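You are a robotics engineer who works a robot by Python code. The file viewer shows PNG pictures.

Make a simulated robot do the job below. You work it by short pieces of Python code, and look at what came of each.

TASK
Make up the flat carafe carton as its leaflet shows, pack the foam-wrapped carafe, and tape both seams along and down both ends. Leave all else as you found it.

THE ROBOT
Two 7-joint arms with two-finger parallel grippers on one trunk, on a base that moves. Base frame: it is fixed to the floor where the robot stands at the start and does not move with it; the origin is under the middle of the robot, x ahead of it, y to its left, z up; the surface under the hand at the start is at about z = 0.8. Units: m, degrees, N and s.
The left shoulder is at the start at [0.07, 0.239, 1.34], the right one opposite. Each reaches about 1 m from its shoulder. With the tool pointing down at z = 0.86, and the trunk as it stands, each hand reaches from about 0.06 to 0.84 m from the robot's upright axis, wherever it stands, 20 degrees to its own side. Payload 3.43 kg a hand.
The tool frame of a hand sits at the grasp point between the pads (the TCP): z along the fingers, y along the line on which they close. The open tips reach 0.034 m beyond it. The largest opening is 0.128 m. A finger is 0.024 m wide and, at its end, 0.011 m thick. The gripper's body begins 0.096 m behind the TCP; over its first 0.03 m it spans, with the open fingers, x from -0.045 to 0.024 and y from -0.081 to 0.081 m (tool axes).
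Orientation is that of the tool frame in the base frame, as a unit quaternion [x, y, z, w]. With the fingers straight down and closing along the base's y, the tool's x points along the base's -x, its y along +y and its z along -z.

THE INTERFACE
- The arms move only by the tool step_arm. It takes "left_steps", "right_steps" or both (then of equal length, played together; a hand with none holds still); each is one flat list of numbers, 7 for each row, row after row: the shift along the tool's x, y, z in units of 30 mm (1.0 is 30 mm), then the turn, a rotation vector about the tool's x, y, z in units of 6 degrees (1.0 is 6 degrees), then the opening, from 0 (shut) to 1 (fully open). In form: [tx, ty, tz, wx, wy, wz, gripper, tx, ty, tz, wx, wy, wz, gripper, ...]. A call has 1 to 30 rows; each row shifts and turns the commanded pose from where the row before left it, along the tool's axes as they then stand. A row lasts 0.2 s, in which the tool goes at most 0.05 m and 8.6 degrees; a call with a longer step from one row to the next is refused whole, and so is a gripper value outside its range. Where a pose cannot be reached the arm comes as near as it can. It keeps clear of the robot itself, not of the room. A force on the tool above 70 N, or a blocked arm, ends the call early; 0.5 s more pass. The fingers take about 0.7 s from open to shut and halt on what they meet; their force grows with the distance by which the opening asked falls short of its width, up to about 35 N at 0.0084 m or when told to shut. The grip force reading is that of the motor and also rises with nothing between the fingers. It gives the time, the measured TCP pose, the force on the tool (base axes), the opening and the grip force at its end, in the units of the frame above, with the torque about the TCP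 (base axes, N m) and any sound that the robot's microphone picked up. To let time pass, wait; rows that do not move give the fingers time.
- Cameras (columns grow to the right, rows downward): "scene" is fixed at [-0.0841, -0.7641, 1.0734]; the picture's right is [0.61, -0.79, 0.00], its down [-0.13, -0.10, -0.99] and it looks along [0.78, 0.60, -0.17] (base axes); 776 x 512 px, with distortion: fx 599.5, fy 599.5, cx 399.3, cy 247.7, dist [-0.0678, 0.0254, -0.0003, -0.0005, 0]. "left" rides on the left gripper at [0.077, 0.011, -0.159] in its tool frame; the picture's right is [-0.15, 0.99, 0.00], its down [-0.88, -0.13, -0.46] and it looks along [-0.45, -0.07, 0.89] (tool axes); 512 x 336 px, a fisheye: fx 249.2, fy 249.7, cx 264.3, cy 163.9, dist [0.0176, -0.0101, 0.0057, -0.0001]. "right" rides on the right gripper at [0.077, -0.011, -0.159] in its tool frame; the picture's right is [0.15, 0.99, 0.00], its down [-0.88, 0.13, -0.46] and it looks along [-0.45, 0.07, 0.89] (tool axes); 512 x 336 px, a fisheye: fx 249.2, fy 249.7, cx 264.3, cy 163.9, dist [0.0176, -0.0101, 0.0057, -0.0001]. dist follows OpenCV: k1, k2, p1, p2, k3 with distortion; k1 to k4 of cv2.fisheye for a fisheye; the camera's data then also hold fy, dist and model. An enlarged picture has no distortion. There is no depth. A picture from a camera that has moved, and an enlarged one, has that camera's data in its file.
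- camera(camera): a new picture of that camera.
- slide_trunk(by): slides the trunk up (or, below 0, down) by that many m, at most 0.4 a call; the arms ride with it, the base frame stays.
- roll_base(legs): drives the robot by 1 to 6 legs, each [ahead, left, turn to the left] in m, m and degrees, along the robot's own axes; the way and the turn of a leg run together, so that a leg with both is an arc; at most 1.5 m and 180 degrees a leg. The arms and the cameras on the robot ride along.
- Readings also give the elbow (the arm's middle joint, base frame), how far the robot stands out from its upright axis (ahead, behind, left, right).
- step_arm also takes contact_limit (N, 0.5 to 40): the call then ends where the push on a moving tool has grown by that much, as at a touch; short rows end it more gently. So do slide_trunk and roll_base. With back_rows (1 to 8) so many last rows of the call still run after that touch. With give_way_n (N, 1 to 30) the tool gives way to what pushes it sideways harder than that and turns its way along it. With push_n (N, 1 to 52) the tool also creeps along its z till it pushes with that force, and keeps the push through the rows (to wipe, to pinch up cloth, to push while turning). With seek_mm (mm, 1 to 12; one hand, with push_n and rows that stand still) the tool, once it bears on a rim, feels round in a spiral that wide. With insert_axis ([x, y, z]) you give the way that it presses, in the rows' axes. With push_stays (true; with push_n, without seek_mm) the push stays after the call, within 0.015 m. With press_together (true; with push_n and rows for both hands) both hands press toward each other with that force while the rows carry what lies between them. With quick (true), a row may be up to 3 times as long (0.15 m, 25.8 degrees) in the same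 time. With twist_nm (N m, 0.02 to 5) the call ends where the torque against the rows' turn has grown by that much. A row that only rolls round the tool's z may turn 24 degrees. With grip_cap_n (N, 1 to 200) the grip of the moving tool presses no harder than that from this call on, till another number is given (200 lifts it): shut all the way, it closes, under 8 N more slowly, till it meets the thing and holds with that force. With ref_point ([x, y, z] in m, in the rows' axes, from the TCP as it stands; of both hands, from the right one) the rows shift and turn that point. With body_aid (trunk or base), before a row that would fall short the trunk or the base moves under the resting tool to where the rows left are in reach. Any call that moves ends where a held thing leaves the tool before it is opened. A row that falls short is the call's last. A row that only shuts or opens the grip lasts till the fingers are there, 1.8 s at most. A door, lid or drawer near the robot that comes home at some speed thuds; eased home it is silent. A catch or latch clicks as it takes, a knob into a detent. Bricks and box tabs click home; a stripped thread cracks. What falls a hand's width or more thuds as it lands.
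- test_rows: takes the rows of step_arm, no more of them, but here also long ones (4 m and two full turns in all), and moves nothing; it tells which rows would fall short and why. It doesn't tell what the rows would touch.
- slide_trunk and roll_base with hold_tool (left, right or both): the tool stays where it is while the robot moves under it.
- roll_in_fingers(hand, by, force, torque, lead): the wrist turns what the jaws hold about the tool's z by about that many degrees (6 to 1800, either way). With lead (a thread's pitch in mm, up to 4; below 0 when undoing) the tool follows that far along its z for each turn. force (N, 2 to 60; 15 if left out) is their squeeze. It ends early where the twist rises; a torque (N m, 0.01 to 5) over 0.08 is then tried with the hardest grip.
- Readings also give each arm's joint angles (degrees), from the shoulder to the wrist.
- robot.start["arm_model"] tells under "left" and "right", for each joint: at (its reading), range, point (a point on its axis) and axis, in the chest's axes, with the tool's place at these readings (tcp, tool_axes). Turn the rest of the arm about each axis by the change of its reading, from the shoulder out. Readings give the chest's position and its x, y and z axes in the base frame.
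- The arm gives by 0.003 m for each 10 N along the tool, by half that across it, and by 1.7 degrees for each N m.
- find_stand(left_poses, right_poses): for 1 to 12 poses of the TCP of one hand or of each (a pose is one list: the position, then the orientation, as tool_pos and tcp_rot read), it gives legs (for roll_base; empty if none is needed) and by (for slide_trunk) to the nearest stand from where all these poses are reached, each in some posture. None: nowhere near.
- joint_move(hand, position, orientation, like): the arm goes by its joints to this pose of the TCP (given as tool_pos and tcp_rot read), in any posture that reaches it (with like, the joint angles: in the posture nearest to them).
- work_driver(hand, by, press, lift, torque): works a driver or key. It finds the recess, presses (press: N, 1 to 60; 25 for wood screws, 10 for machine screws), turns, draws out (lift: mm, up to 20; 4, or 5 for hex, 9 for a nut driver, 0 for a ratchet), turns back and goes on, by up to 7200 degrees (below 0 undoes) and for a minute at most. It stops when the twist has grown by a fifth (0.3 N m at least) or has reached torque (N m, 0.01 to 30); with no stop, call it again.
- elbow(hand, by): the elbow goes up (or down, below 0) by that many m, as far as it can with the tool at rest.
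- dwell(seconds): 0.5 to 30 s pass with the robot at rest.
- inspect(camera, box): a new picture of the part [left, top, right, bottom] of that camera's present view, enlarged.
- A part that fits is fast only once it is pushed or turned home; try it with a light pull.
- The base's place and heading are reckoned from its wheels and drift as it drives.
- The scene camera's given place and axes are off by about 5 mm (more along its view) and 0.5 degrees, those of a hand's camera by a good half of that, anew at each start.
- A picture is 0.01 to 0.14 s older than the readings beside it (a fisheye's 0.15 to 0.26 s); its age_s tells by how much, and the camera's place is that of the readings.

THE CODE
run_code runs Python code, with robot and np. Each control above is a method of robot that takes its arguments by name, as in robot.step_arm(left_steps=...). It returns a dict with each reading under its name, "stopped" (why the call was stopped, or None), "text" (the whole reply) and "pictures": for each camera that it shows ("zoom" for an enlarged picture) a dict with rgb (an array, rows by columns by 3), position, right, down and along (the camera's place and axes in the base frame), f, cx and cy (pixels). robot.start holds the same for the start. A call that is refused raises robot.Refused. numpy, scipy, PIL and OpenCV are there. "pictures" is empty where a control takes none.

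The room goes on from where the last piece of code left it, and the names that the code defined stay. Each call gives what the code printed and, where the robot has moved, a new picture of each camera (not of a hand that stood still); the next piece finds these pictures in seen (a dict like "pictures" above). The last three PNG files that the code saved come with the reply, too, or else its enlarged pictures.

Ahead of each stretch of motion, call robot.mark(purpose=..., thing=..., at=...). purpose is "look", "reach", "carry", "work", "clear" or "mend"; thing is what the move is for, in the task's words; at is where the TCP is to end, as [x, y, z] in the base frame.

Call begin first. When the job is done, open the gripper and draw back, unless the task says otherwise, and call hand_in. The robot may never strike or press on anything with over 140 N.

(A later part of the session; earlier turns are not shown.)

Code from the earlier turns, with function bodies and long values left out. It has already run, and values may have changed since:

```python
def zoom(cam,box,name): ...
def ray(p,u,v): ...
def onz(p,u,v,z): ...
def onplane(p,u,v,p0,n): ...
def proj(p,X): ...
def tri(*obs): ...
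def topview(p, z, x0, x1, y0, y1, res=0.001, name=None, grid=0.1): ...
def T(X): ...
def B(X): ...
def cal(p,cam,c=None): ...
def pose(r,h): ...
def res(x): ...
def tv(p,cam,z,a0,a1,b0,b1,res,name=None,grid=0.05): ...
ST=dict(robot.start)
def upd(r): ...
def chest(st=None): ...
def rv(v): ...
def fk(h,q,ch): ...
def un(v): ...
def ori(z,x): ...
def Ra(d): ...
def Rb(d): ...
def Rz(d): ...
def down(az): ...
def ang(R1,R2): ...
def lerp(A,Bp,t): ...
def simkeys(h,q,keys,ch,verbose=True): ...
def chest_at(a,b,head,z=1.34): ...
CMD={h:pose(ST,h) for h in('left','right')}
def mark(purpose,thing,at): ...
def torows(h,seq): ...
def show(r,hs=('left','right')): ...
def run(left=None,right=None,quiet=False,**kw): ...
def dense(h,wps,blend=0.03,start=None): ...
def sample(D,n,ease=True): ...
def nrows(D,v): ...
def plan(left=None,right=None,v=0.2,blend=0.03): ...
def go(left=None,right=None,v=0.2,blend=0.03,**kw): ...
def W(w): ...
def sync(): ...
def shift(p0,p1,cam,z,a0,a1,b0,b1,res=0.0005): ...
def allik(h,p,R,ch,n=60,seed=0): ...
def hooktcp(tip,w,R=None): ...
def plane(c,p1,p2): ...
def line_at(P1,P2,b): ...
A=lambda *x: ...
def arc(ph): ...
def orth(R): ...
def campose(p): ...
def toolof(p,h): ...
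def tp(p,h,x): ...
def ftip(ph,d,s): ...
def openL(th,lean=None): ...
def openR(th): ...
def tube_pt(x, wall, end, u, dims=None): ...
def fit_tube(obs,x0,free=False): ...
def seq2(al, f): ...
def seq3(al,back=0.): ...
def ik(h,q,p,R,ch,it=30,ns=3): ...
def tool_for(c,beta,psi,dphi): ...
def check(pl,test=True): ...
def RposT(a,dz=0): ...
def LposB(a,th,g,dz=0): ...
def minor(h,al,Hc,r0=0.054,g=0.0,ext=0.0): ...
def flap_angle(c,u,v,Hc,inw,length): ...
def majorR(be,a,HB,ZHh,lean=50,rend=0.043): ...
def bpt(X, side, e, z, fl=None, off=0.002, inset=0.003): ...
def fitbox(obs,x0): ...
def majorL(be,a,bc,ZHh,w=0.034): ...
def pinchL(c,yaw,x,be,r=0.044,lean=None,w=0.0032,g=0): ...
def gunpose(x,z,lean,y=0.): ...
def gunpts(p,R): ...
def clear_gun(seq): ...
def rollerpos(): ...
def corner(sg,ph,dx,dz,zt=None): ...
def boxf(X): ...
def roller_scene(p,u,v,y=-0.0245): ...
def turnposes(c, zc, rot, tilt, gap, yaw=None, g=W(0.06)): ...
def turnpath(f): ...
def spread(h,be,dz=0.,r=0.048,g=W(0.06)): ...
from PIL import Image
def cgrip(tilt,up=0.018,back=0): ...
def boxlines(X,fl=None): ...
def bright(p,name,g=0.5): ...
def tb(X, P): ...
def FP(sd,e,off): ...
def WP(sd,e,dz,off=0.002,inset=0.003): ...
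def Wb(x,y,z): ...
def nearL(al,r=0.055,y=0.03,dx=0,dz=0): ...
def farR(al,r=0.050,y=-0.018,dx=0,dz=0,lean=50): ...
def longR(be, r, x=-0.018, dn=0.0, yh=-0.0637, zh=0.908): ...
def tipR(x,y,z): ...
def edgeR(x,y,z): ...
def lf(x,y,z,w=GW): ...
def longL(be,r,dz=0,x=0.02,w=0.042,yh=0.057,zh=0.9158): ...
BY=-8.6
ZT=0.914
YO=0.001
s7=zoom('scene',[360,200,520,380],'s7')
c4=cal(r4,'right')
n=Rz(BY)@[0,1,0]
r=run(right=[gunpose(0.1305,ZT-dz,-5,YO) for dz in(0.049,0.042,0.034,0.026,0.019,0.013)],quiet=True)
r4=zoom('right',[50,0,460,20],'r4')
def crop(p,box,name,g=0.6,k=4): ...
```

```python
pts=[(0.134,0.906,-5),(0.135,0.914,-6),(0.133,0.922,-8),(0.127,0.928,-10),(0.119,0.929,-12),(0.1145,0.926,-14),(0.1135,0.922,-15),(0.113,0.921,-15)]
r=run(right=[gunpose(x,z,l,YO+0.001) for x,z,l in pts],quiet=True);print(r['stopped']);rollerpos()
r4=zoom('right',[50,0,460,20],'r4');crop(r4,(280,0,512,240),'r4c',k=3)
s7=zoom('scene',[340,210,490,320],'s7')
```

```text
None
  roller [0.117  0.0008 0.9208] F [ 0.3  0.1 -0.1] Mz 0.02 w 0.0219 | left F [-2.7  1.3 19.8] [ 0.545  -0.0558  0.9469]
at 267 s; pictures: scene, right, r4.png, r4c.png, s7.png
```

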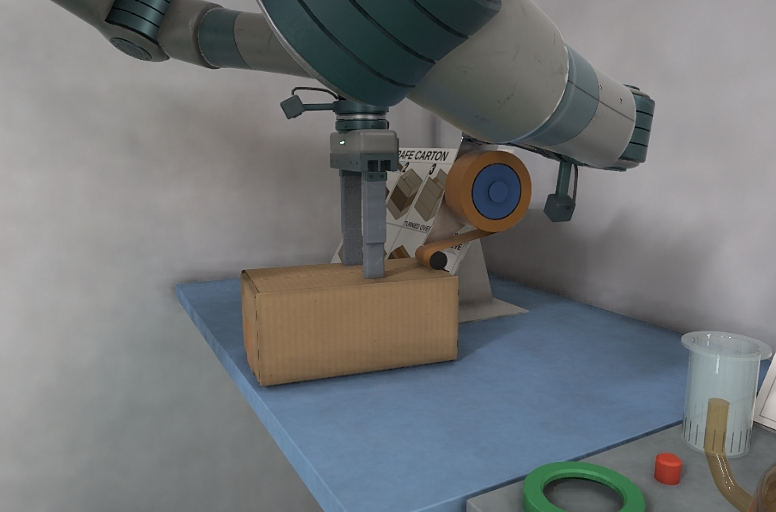

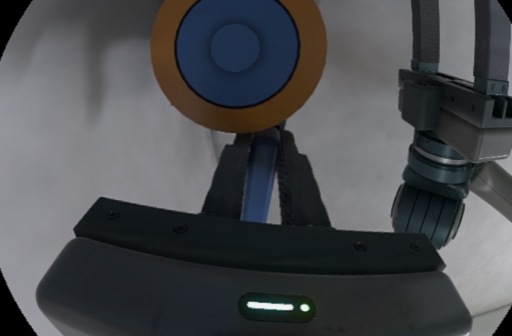

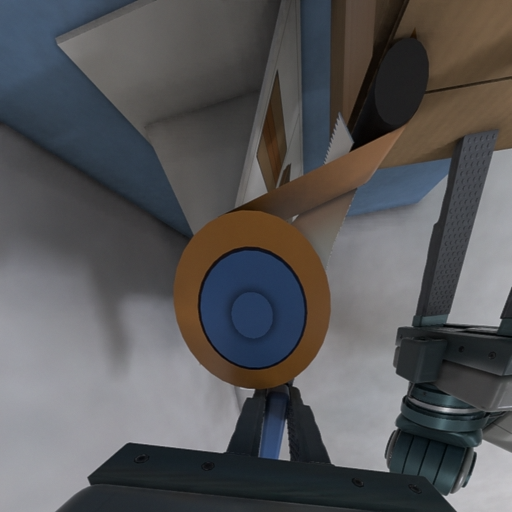

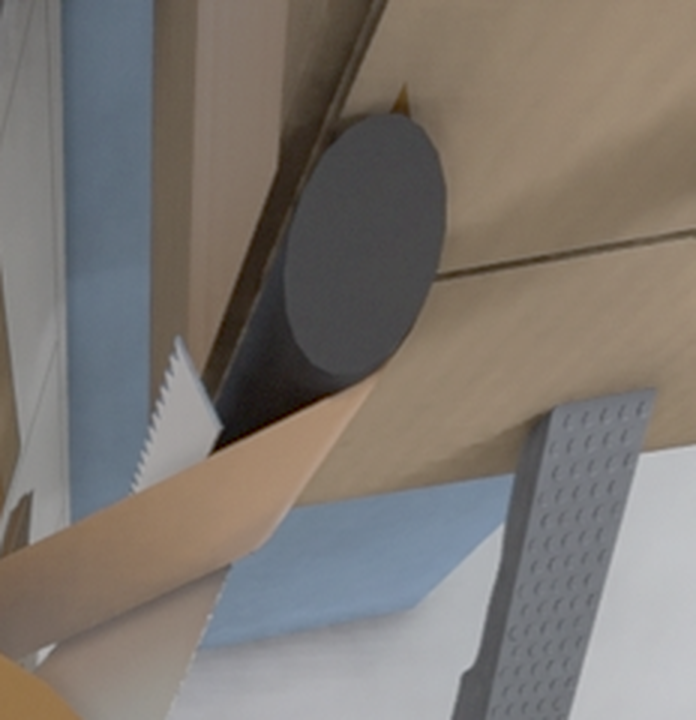

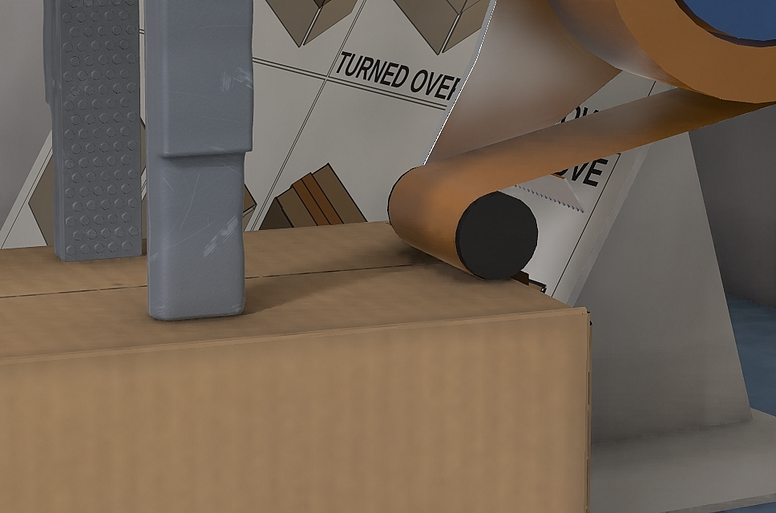

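```python
c7=cal(s7,'scene');n=Rz(BY)@[0,1,0]
rs=boxf(roller_scene(s7,497,235,-0.026));print('roller',rs,'bottom',boxf(roller_scene(s7,497,279,-0.026)),'seam',[boxf(onplane(c7,u,v,Wb(0,0,0),n)) for u,v in[(410,265),(260,277),(10,296)]])
r=run(right=[gunpose(0.113,z,-15,YO+0.001) for z in(0.918,0.916,0.915)],quiet=True);print(r['stopped']);rollerpos()
s7=zoom('scene',[340,210,490,320],'s7')
```

```text
roller [ 0.1144 -0.026   0.9246] bottom [ 0.1145 -0.026   0.9122] seam [array([0.0992, 0.    , 0.9123]), array([0.0541, 0.    , 0.9124]), array([-0.0172,  0.    ,  0.9128])]
None
  roller [0.1151 0.0014 0.9202] F [ 1.5 -0.   7.9] Mz 0.49 w 0.0219 | left F [-3.9  1.  19.6] [ 0.545  -0.056   0.9468]
at 268 s; pictures: scene, s7.png
```

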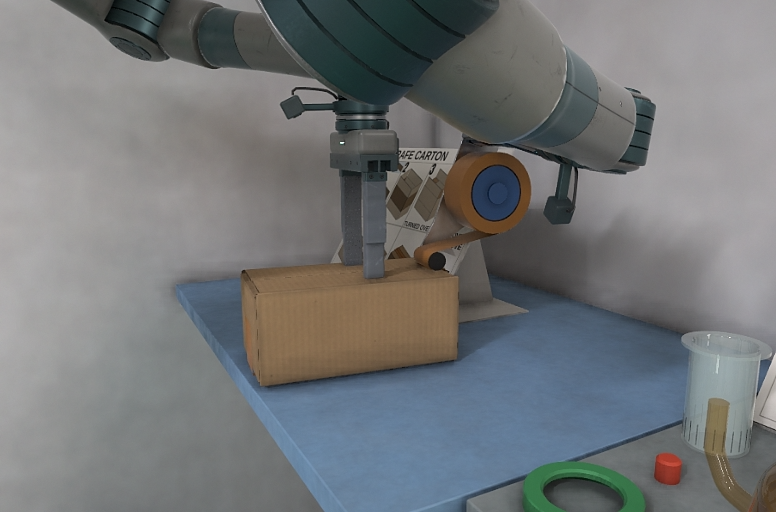

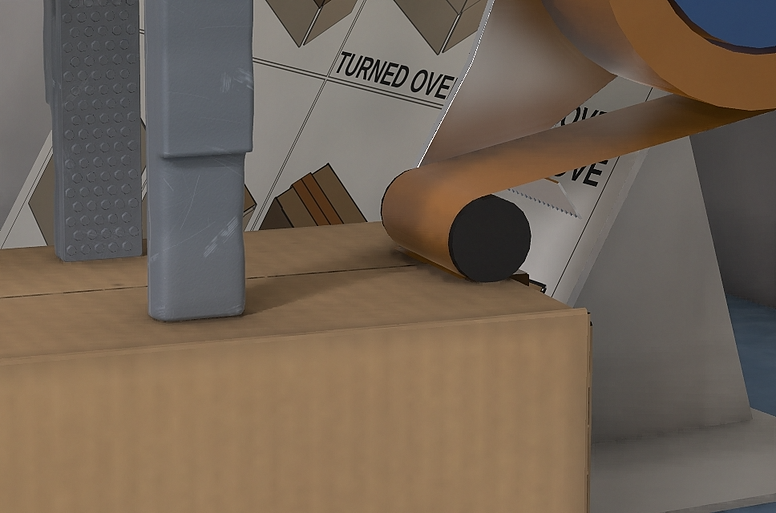

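```python
RLR=np.array([0.1792,0.0335,0.017]);YO=0.002
print(boxf(CMD['right'][0]+CMD['right'][1]@RLR))
ZP=0.9185
r=run(right=[gunpose(x,ZP,-16,YO) for x in(0.105,0.096,0.086,0.076,0.066,0.059)],quiet=True);print(r['stopped']);rollerpos()
s7=zoom('scene',[340,210,490,320],'s7')
pL=robot.camera(camera='left')['pictures']['left'];tv(pL,'left',0.9125,0.44,0.68,-0.16,0.04,0.0003,'tvb',0.02)
pl_,Rl_=pose(ST,'left');print(boxf(pl_+Rl_@[0,0.0367+0.010,0.0335]),boxf(CMD['left'][0]+CMD['left'][1]@[0,0.037+0.010,0.0335]))
```

```text
[0.1106 0.002  0.9188]
None
  roller [0.0586 0.0028 0.9235] F [ 1.1 -0.   9.5] Mz 0.6 w 0.0219 | left F [-3.5  0.6 18.4] [ 0.5451 -0.0559  0.9467]
[0.0219 0.0511 0.9132] [0.0216 0.051  0.9035]
at 270 s; pictures: scene, right, s7.png, tvb.png
```

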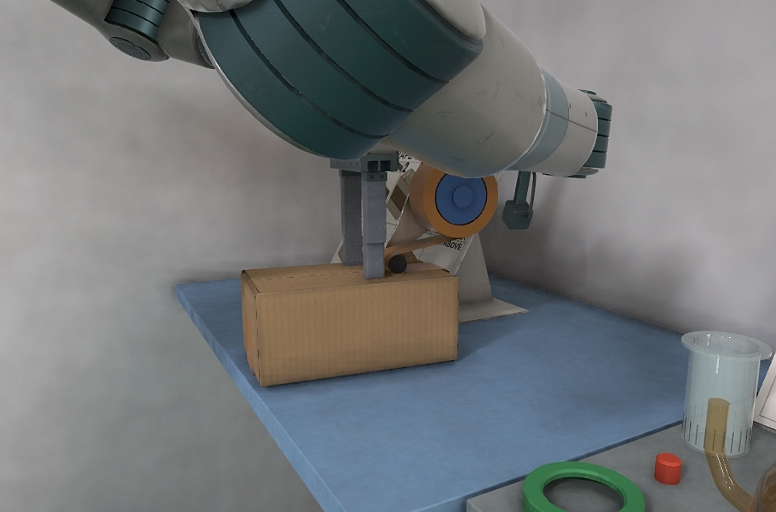

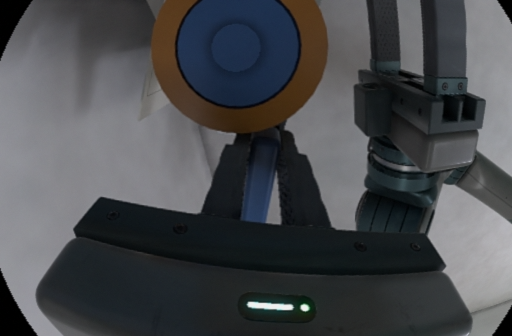

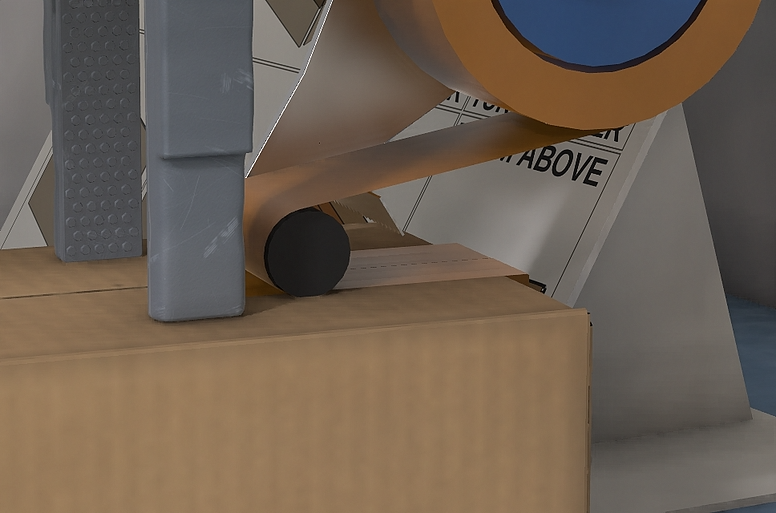

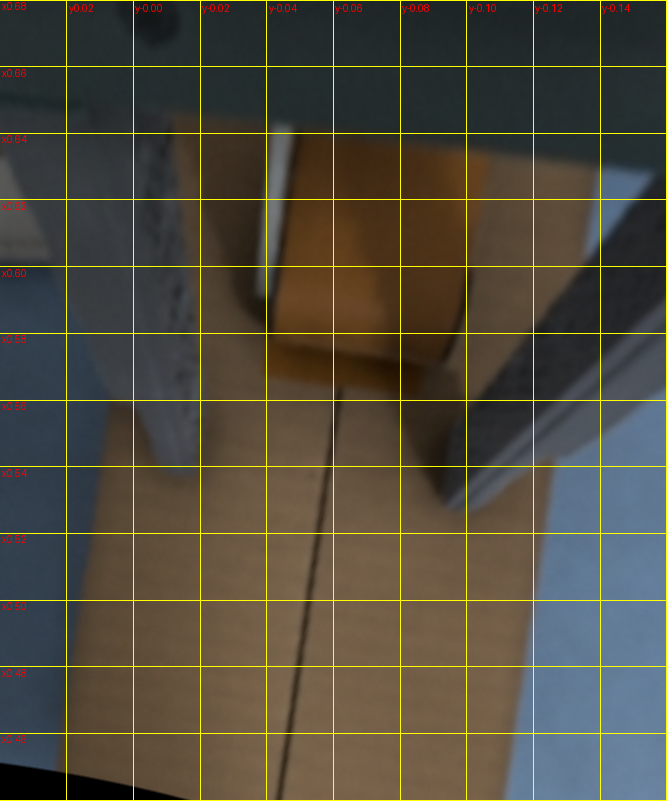

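```python
def tipL(th,w,y=0.051,z=0.9035,x=0.0216):
    R=Rz(-7.3)@Ra(-th)@down(180);return (Wb(x,y,z)-R@[0,w/2+0.010,0.0335],R,W(w))
fs=np.linspace(0,1,14)[1:]
Ls=[tipL(43*f,0.074*(1-np.clip((f-0.08)/0.92,0,1)),0.051-0.0025*min(1,3*f),0.9035+0.0025*min(1,3*f)) for f in fs]
if check({'left':Ls}):
    mark('work','top seam',Ls[-1][0])
    r=run(left=Ls);rollerpos()
s7=zoom('scene',[200,190,470,390],'s7')
pL=robot.camera(camera='left')['pictures']['left'];bright(pL,'b2',0.7)
pl_,Rl_=pose(ST,'left');print(boxf(pl_+Rl_@[0,0.010,0.0335]),'inner corner',boxf(pl_+Rl_@[0,-0.011,0.034]))
tv(pL,'left',0.9125,0.38,0.68,-0.16,0.04,0.0004,'tvb',0.02)
```

```text
left 13 rows; end q [ 52  22 -66  58 100 -71   3] elbow [0.261 0.262 1.197] max b 0.266 min z 1.197 err 0.000 min|q6| 69
every row is in reach
t 272.9 stopped: None
  left p [0.5523 0.0051 0.9425] z [-0.082 -0.678 -0.731] x [-0.992  0.13  -0.01 ] F [0.3 2.3 9.7] M [-0.09  0.05 -0.1 ] w 0.0003 gf 23.6
      q [51.4, 22.8, -64.7, 60.6, 99.2, -71.1, 3.8] elb [0.258 0.268 1.196] cmd-err [-0.1  1.8  5.2] 0.6
  > left joints allow a turn about the tool's z of: [170.0, -170.0]
  roller [0.0586 0.0042 0.9235] F [-0.1  0.4  8.9] Mz 0.68 w 0.0219 | left F [0.3 2.3 9.7] [0.5523 0.0051 0.9425]
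[0.0215 0.0502 0.9112] inner corner [0.0217 0.0345 0.9252]
at 273 s; pictures: scene, left, s7.png, b2.png, tvb.png
```

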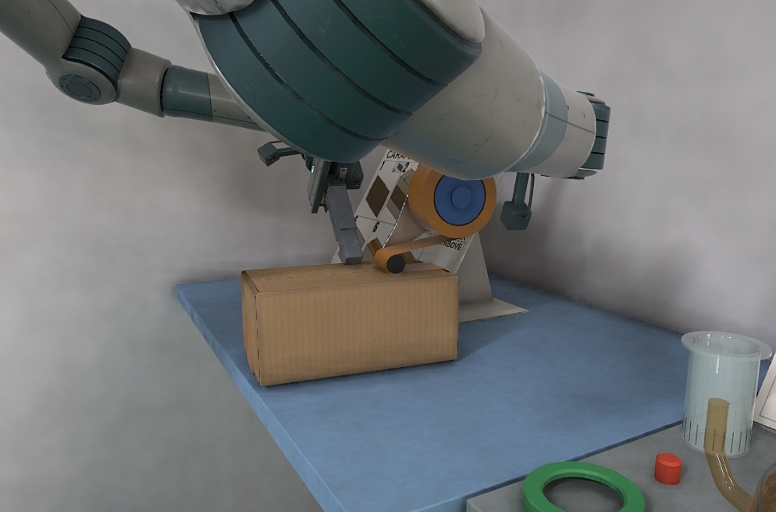

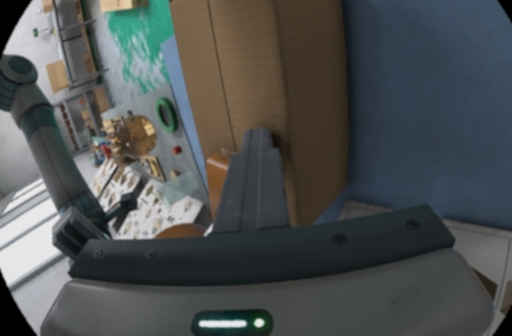

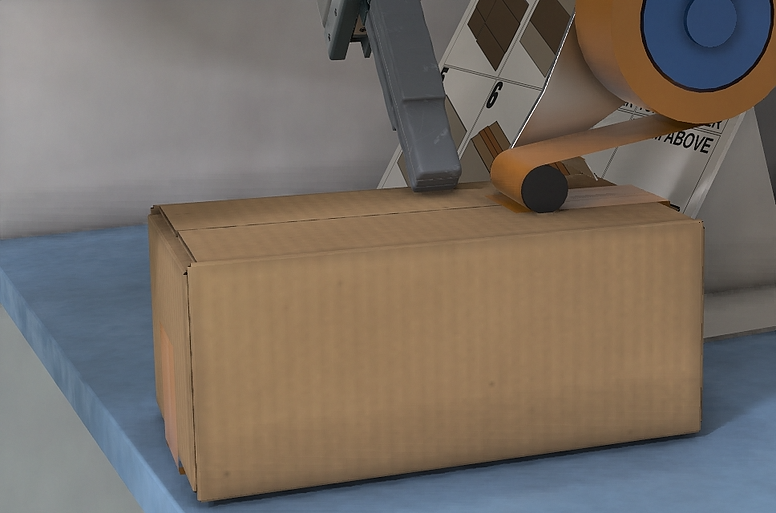

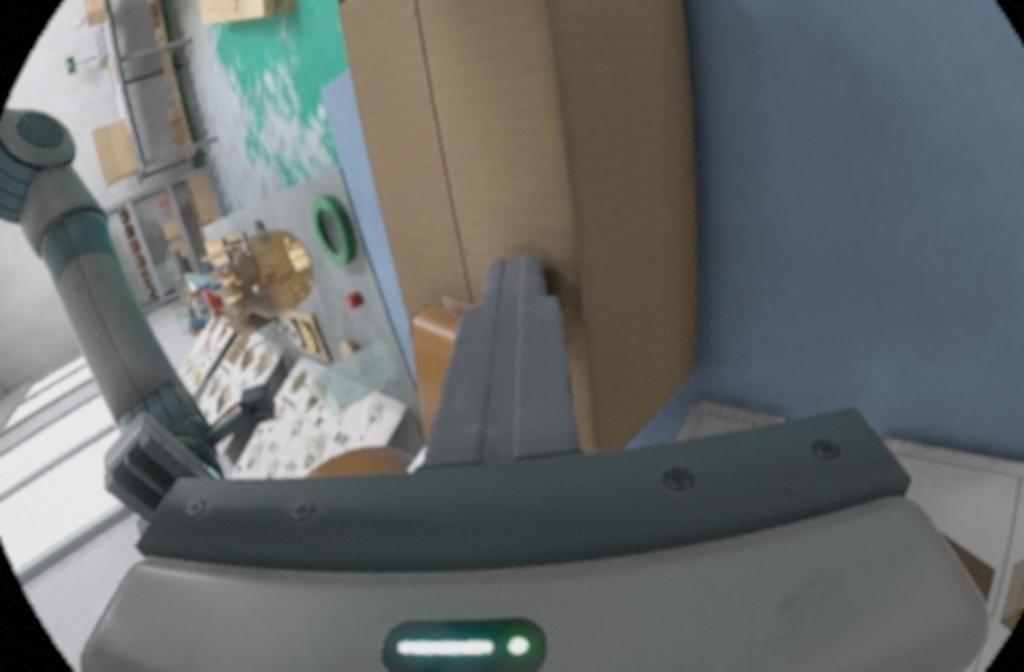

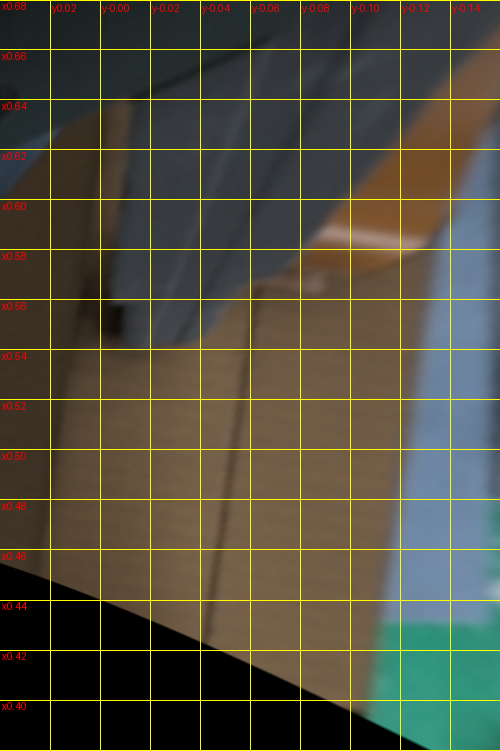

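```python
xs=np.linspace(0.059,-0.111,15)[1:]
Rs=[gunpose(x,ZP+0.0005,np.interp(x,[-0.111,-0.02,0.059],[-4,-13,-16]),np.interp(x,[-0.1,-0.04,0.04,0.059],[0.0015,0.0005,0.0005,0.002])) for x in xs]
if check({'right':Rs}):
    mark('work','top seam',Rs[-1][0])
    r=run(right=Rs);rollerpos()
s7=zoom('scene',[200,190,470,390],'s7')
s8=zoom('scene',[215,235,345,335],'s8')
```

```text
right 14 rows; end q [ 20  32 -47 105 -65  25 106] elbow [ 0.221 -0.57   1.094] max b -0.489 min z 1.094 err 0.000 min|q6| 25
every row is in reach
t 276.2 stopped: None
  right p [ 0.4564 -0.0624  1.0998] z [0.155 0.988 0.007] x [-0.078  0.02  -0.997] F [0.8 0.5 5.5] M [ 0.    0.33 -0.04] w 0.0219 gf 34.9
      q [19.8, 31.8, -46.7, 106.0, -65.2, 23.9, 106.9] elb [ 0.223 -0.572  1.094] cmd-err [ 1.2 -0.   4.4] 0.8
  > right joints allow a turn about the tool's z of: [180.0, -280.0]
  > heard: rip, rip, rip
  roller [-0.1115  0.0032  0.924 ] F [0.7 0.6 9.7] Mz 0.32 w 0.0219 | left F [0.1 2.1 9.3] [0.5522 0.0055 0.9423]
at 276 s; pictures: scene, right, s7.png, s8.png
```

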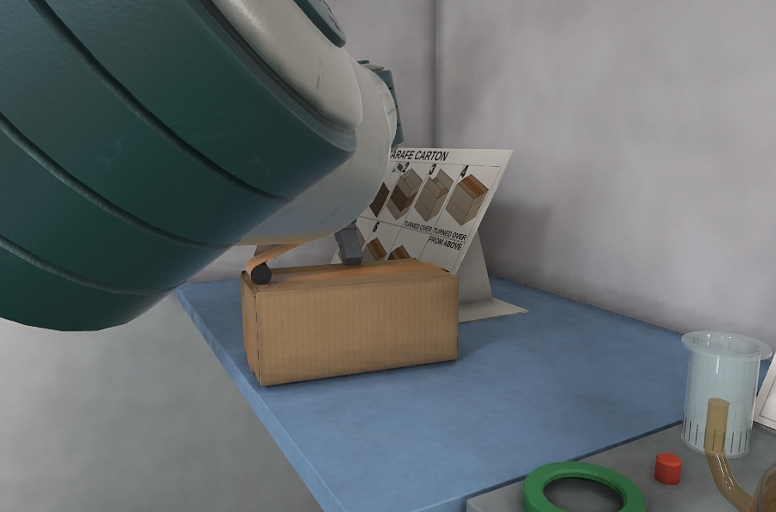

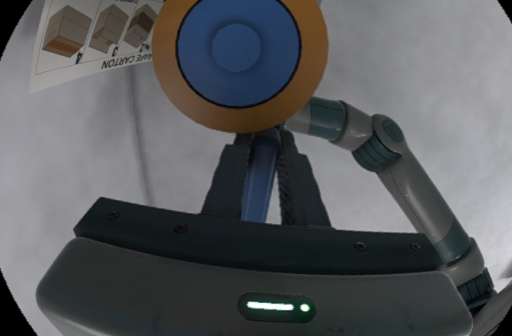

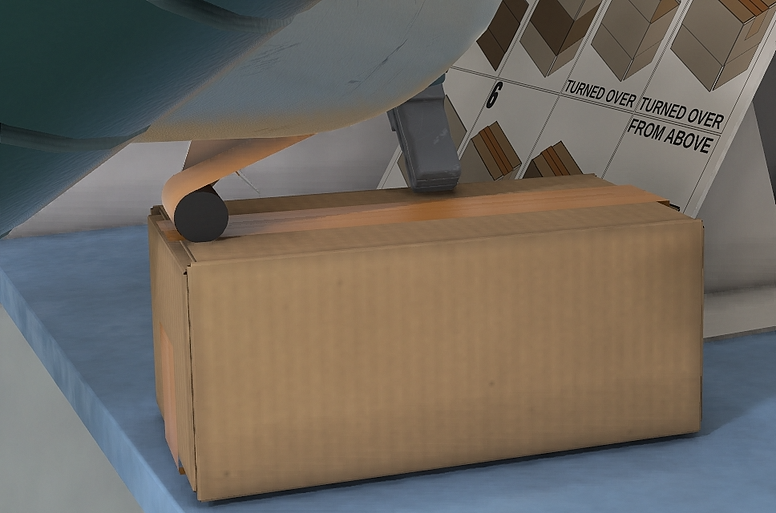

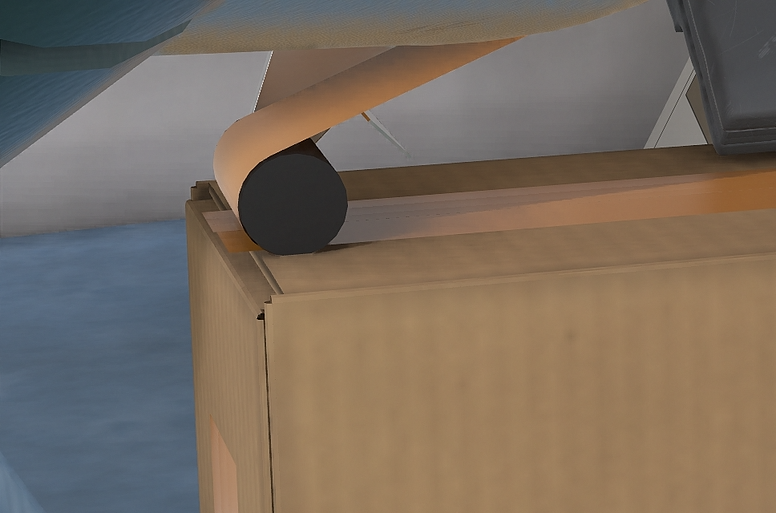

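```python
c8=cal(s8,'scene');n=Rz(BY)@[0,1,0]
print('roller',boxf(roller_scene(s8,293,203,-0.0245)))
print('near wall',[boxf(onplane(c8,u,v,Wb(0,y,0),n)) for u,v,y in[(186,203,0.0625),(257,322,-0.0625),(199,500,0.0625),(262,500,-0.0625),(211,420,0.024),(237,462,-0.024)]])
XN=-0.125
ls=np.linspace(-4,60,12)[1:]
Rs=[gunpose(-0.113,0.9235,-4,0.0015)]+[gunpose(np.interp(l,[-4,30,48,60],[-0.114,-0.119,-0.126,-0.134]),np.interp(l,[-4,10,48,60],[0.926,0.9275,0.927,0.922]),l,0.0015) for l in ls]
Rs+=[gunpose(-0.139,0.913,62,0.0015),gunpose(-0.1395,0.904,62,0.0015),gunpose(-0.137,0.899,62,0.0015)]
Ls=[tipL(43,0,0.0485-0.001*min(1,(i+1)/4),0.906-0.002*min(1,(i+1)/4)) for i in range(len(Rs))]
ok=check({'right':Rs,'left':Ls})
P=np.concatenate([gunpts(p,R) for p,R,g in Rs]);print(P.min(0),P.max(0))
```

```text
roller [-0.1102 -0.0245  0.9238]
near wall [array([-0.1256,  0.0625,  0.9071]), array([-0.1238, -0.0625,  0.9066]), array([-0.1262,  0.0625,  0.829 ]), array([-0.1245, -0.0625,  0.8668]), array([-0.1259,  0.024 ,  0.861 ]), array([-0.1253, -0.024 ,  0.8643])]
right 15 rows; end q [  19   35  -83  114 -111  -12   73] elbow [ 0.197 -0.592  1.093] max b -0.572 min z 1.081 err 0.000 min|q6| 1
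left 15 rows; end q [ 51  21 -65  57  99 -71   3] elbow [0.261 0.26  1.195] max b 0.261 min z 1.195 err 0.000 min|q6| 71
every row is in reach
[ 0.1446 -0.0848  0.8898] [0.5316 0.0172 1.2183]
at 276 s; pictures: scene
```

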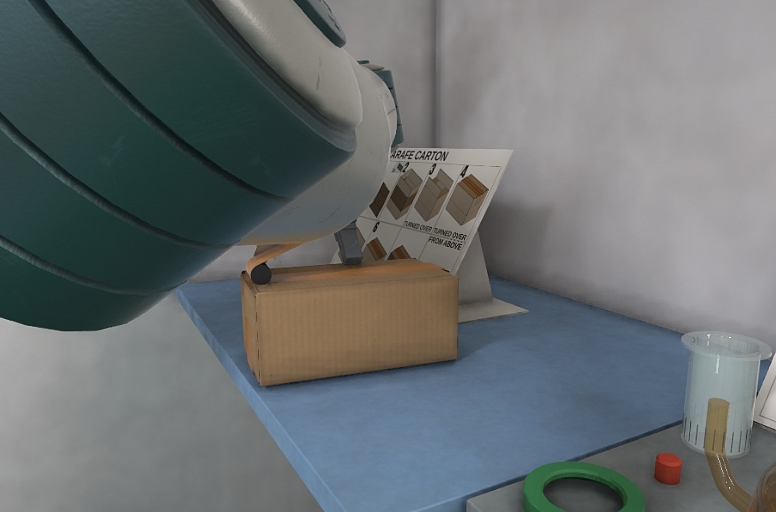

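```python
if ok:
    mark('work','top seam',gunpose(-0.128,ZT-0.064,62)[0])
    r=run(right=Rs,left=Ls);rollerpos()
s8=zoom('scene',[195,245,345,375],'s8')
r4=zoom('right',[50,0,460,20],'r4');crop(r4,(280,0,512,240),'r4c',k=3)
```

```text
t 279.7 stopped: None
  left p [0.5534 0.0072 0.9414] z [-0.08  -0.681 -0.728] x [-0.992  0.128 -0.01 ] F [ 0.1  6.2 12.1] M [ 0.01  0.01 -0.05] w 0.0003 gf 23.7
      q [51.4, 22.5, -64.5, 59.7, 99.4, -71.3, 3.1] elb [0.26  0.269 1.197] cmd-err [1.1 4.9 6.1] 0.6
  right p [ 0.2467 -0.0304  1.0119] z [ 0.147  0.989 -0.003] x [ 0.87  -0.13  -0.475] F [-2.4  0.4 -4.8] M [0.04 0.44 0.07] w 0.0219 gf 35.2
      q [18.2, 35.4, -82.7, 114.2, -111.9, -11.6, 73.3] elb [ 0.194 -0.592  1.09 ] cmd-err [ 3.6 -0.1 -0.8] 0.4
  > left joints allow a turn about the tool's z of: [170.0, -170.0]
  > right joints allow a turn about the tool's z of: [110.0, -290.0]
  roller [-0.1342  0.002   0.8973] F [-2.5  0.  -0.6] Mz 0.44 w 0.0219 | left F [ 0.1  6.2 12.1] [0.5534 0.0072 0.9414]
at 280 s; pictures: scene, right, s8.png, r4.png, r4c.png
```

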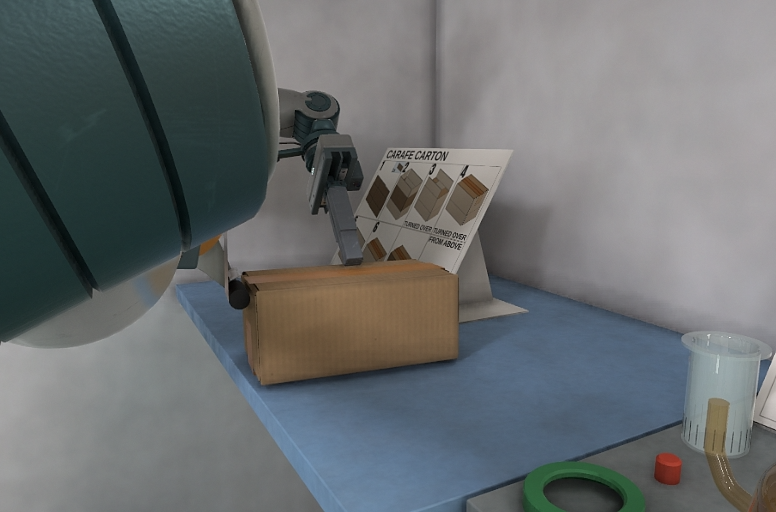

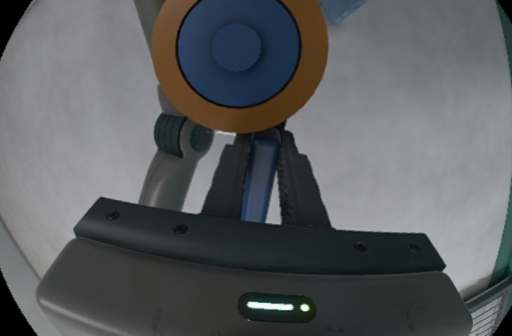

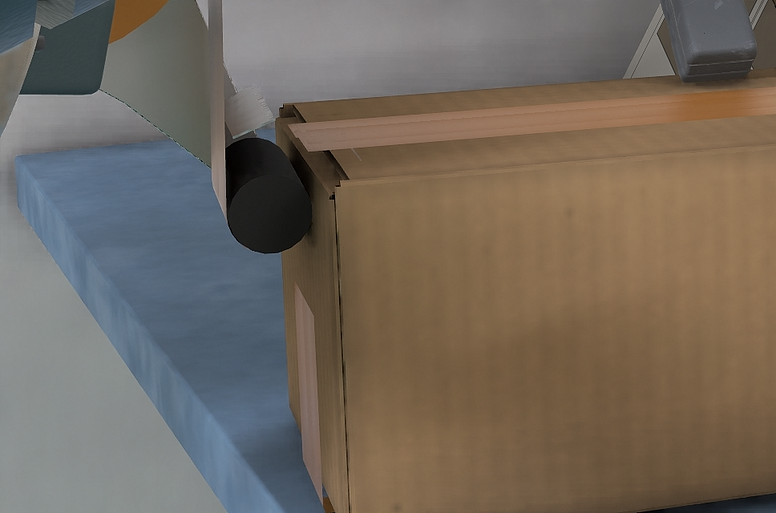

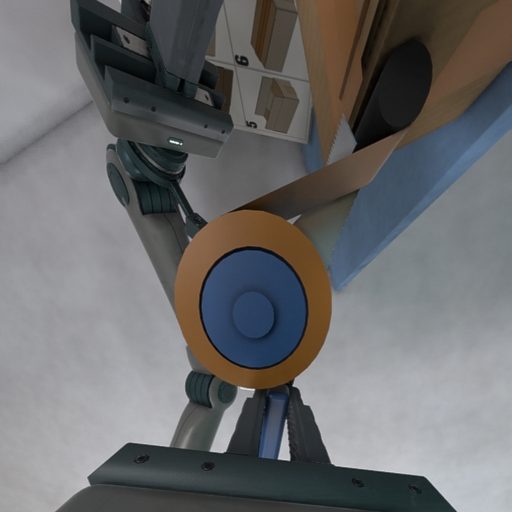

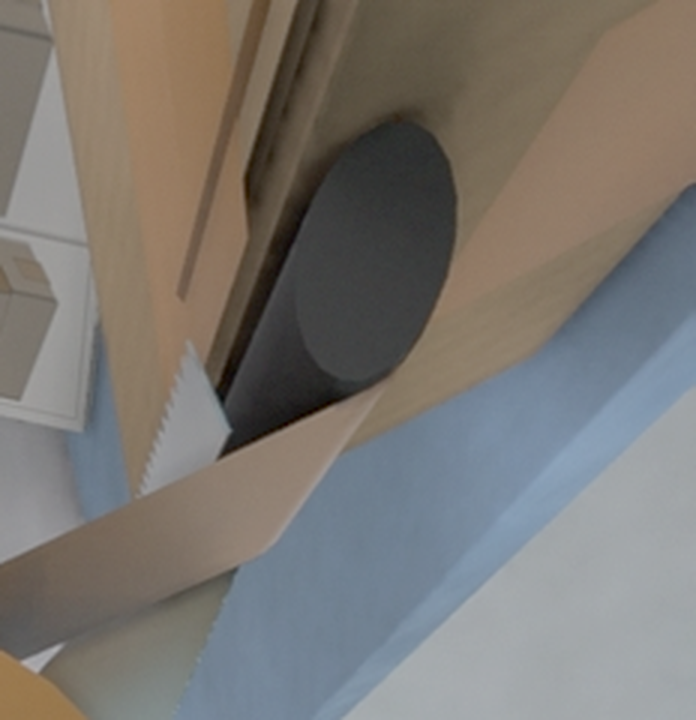

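```python
r=run(right=[gunpose(x,0.900,62,0.003) for x in(-0.134,-0.132,-0.131)],quiet=True);print(r['stopped']);rollerpos()
s8=zoom('scene',[195,245,345,375],'s8')
r4=zoom('right',[50,0,460,20],'r4');crop(r4,(280,0,512,240),'r4c',k=3)
```

```text
None
  roller [-0.1356  0.0038  0.8945] F [-6.3 -0.2 -1. ] Mz 0.96 w 0.0219 | left F [ 2.4  4.2 10.1] [0.5542 0.0044 0.9415]
at 281 s; pictures: scene, right, s8.png, r4.png, r4c.png
```

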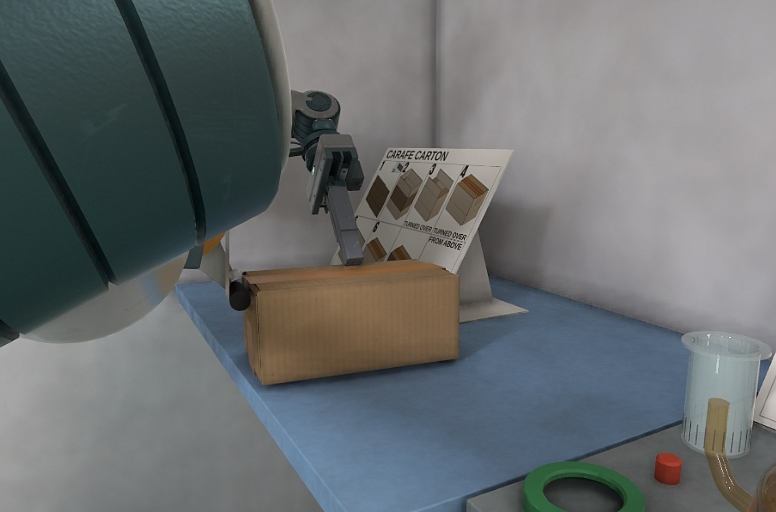

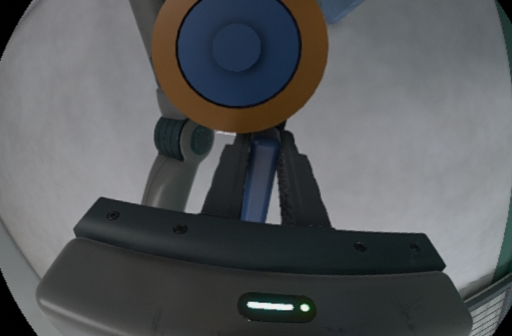

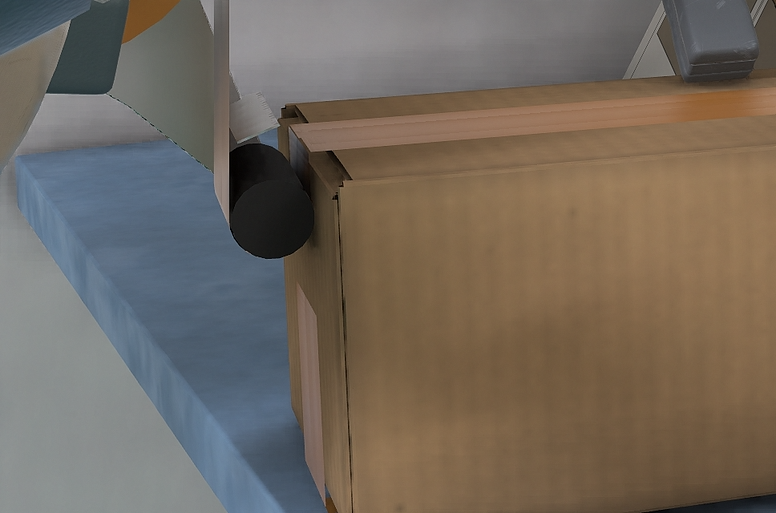

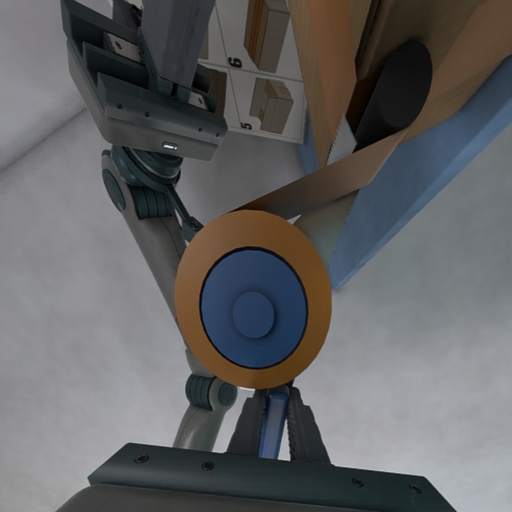

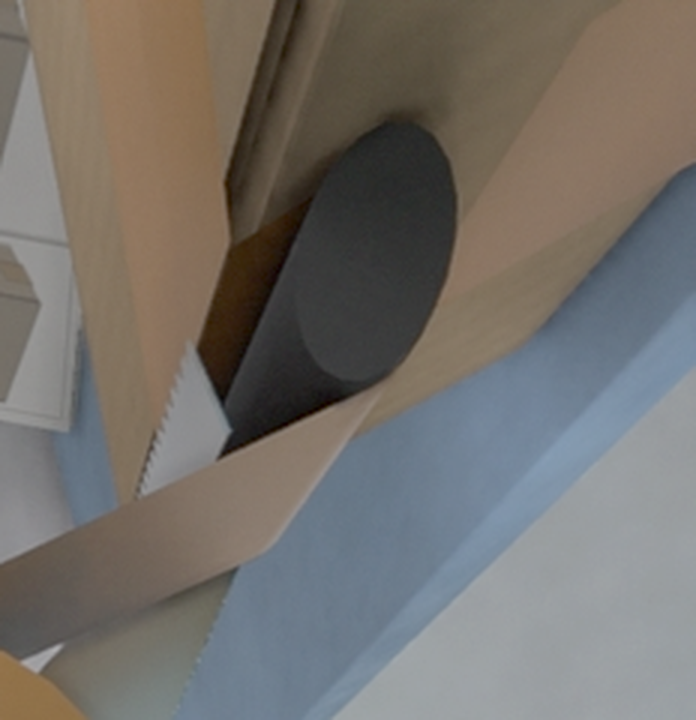

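```python
Rs=[gunpose(-0.131,z,62,0.0025) for z in(0.895,0.888,0.880,0.872,0.864,0.858,0.854)]
if check({'right':Rs}):
    r=run(right=Rs);rollerpos()
s8=zoom('scene',[195,245,345,375],'s8')
r4=zoom('right',[50,0,460,20],'r4');crop(r4,(230,0,490,240),'r4c',k=3)
```

```text
right 7 rows; end q [  24   34  -92  106 -119  -22   83] elbow [ 0.225 -0.576  1.098] max b -0.576 min z 1.096 err 0.000 min|q6| 13
every row is in reach
t 282.3 stopped: None
  right p [ 0.2497 -0.0295  0.9672] z [ 0.143  0.99  -0.   ] x [ 0.864 -0.124 -0.489] F [-5.7  1.3 -3.7] M [0.11 0.82 0.14] w 0.0219 gf 35.0
      q [24.5, 33.7, -93.2, 105.9, -117.8, -21.8, 83.0] elb [ 0.226 -0.58   1.096] cmd-err [ 0.5  0.7 -0.5] 1.3
  > right joints allow a turn about the tool's z of: [100.0, -290.0]
  > heard: rip, snap, rip
  roller [-0.1333  0.0043  0.8504] F [-5.8  0.4  0.5] Mz 0.82 w 0.0219 | left F [ 2.3  3.2 11.2] [0.5545 0.0068 0.9411]
at 282 s; pictures: scene, right, s8.png, r4.png, r4c.png
```

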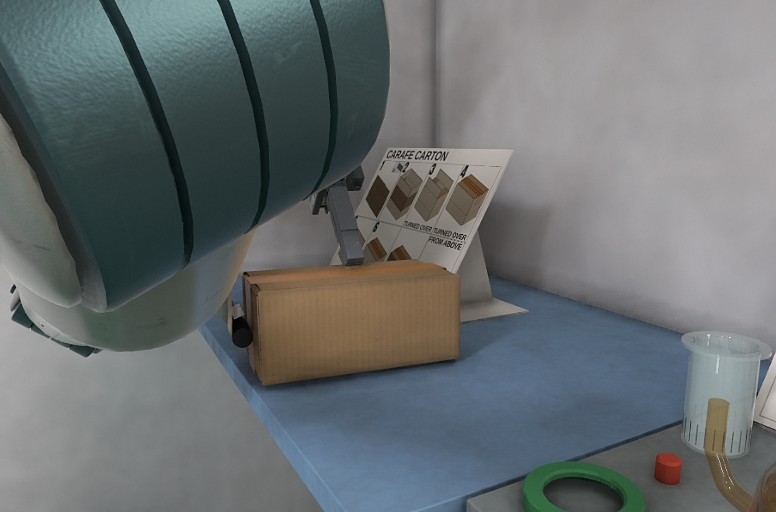

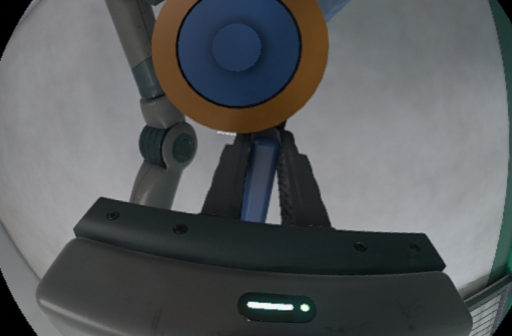

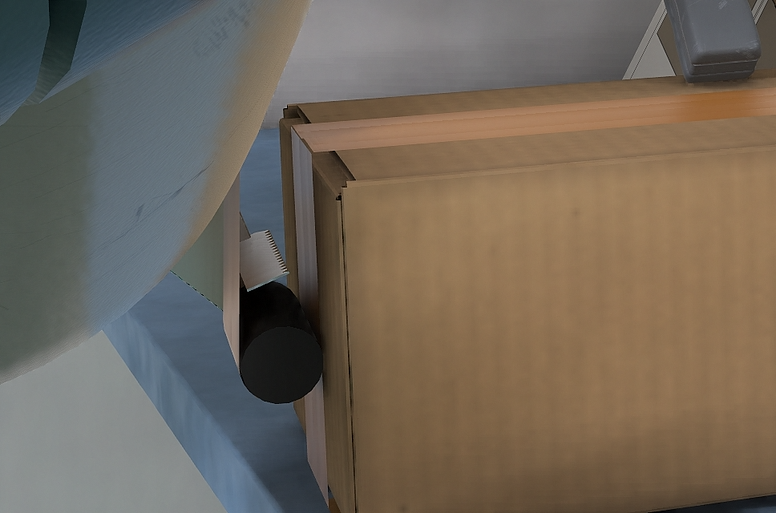

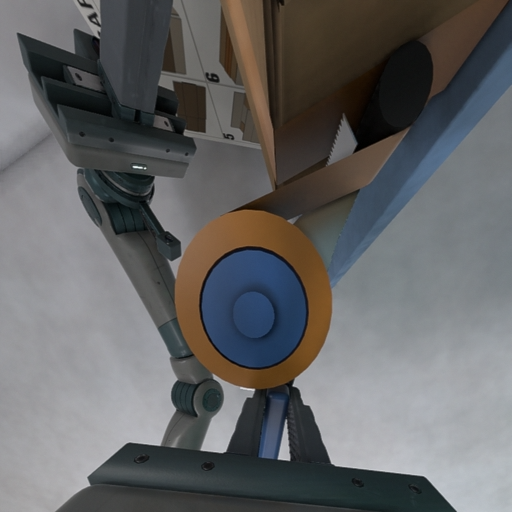

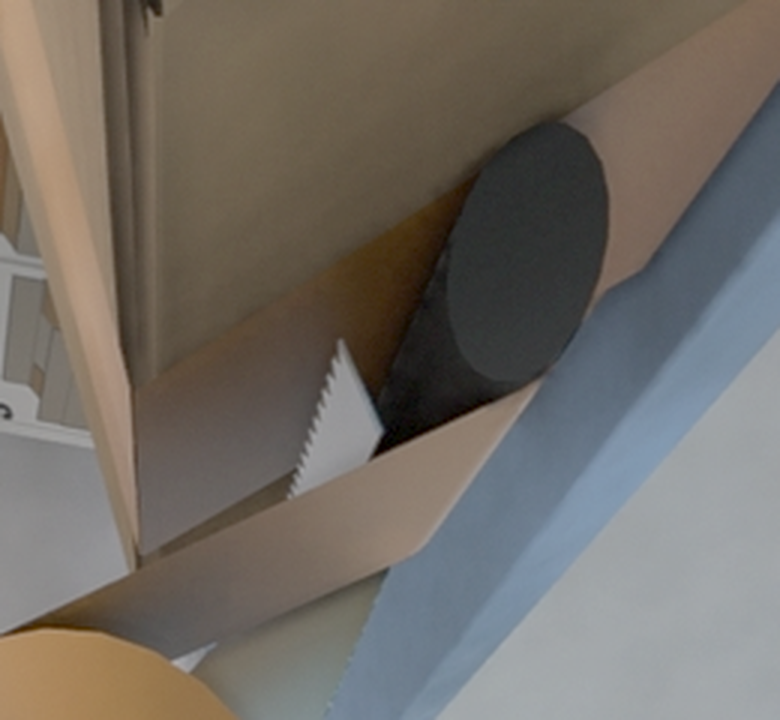

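```python
s9=zoom('scene',[222,268,282,350],'s9')
crop(s9,(230,0,560,513),'s9c',g=0.6,k=2)
r5=zoom('right',[235,0,330,6],'r5')
pL=robot.camera(camera='left')['pictures']['left']
s10=zoom('scene',[235,245,470,300],'s10')
print(r['text'][-400:])
```

```text
1.8, 83.0]
right_elbow: [-0.0182, -0.6223, 1.0961]
right joints allow a turn about the tool's z of: [100.0, -290.0]
trunk travel left (down, up): [-0.92, 0.02]
robot x, y, heading: [-0.1323, -0.1299, -13.3]
stands out: [0.745, 0.299, 0.462, 0.518]
chest position: [-0.1265, -0.1313, 1.4386]
chest axes: [[0.9738, -0.2276, -0.0024], [0.2276, 0.9738, -0.0006], [0.0025, 0.0, 1.0]]
heard: rip, snap, rip
at 282 s; pictures: s9c.png, r5.png, s10.png
```

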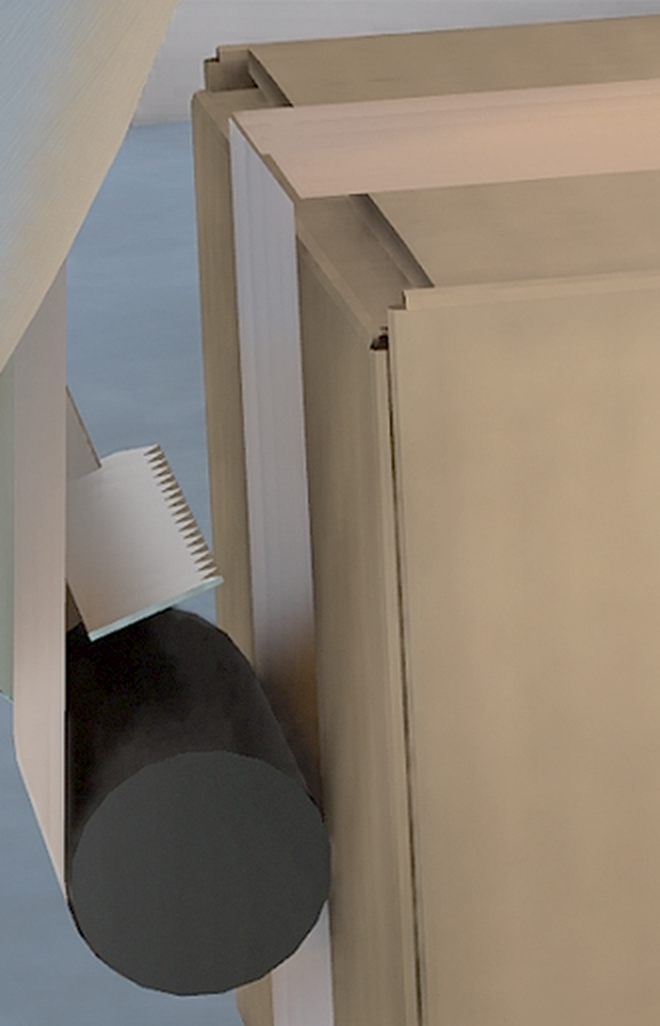

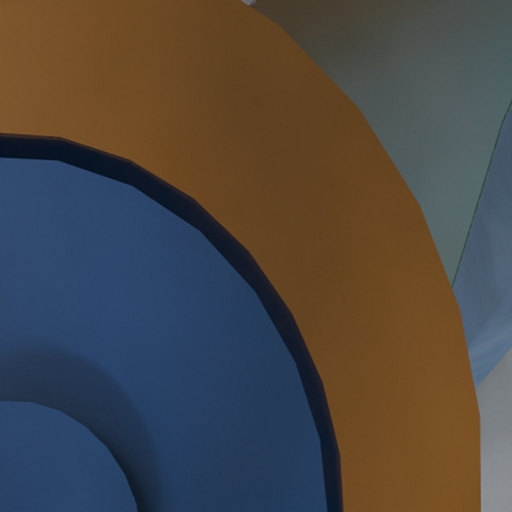

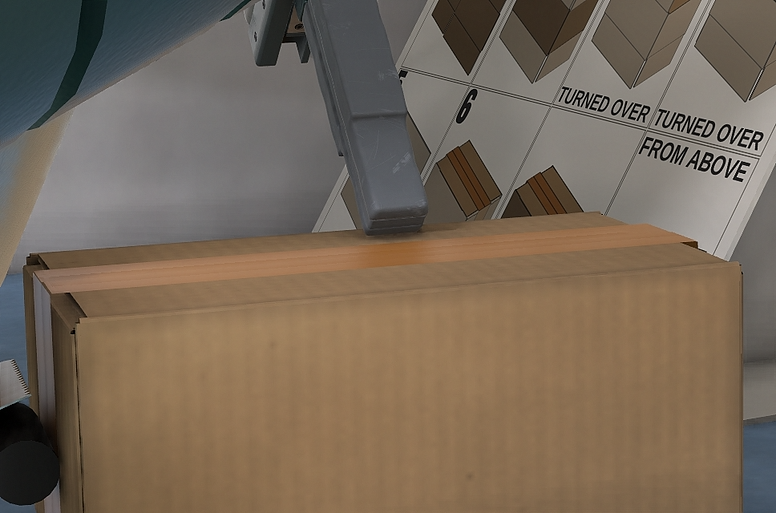

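```python
ls=np.linspace(62,30,8)[1:]
Rs=[gunpose(np.interp(l,[30,40,55,62],[-0.1315,-0.133,-0.133,-0.131]),0.854+0.001*(62-l)/32,l,0.0025) for l in ls];Rs+=Rs[-1:]
if check({'right':Rs}):
    mark('work','tape',Rs[-1][0])
    r=run(right=Rs);rollerpos()
s8=zoom('scene',[195,245,345,375],'s8')
r4=zoom('right',[50,0,460,20],'r4');crop(r4,(230,0,490,240),'r4c',k=3)
```

```text
right 8 rows; end q [  38   38  -97  110 -108  -22  116] elbow [ 0.297 -0.588  1.157] max b -0.579 min z 1.104 err 0.000 min|q6| 20
every row is in reach
t 284.3 stopped: None
  right p [ 0.3268 -0.0429  1.0308] z [ 0.14   0.99  -0.004] x [ 0.462 -0.069 -0.884] F [-13.4   0.3   4.3] M [-0.01  1.26 -0.05] w 0.0218 gf 34.9
      q [38.1, 37.8, -96.8, 111.1, -106.3, -20.9, 115.7] elb [ 0.298 -0.593  1.159] cmd-err [-2.9 -0.5  3.9] 2.2
  > right joints allow a turn about the tool's z of: [60.0, -330.0]
  > heard: snap
  roller [-0.1409  0.0013  0.8567] F [-13.3  -1.7   8.5] Mz 1.24 w 0.0218 | left F [ 7.   2.3 10.3] [0.5546 0.0048 0.941 ]
at 284 s; pictures: scene, right, s8.png, r4.png, r4c.png
```

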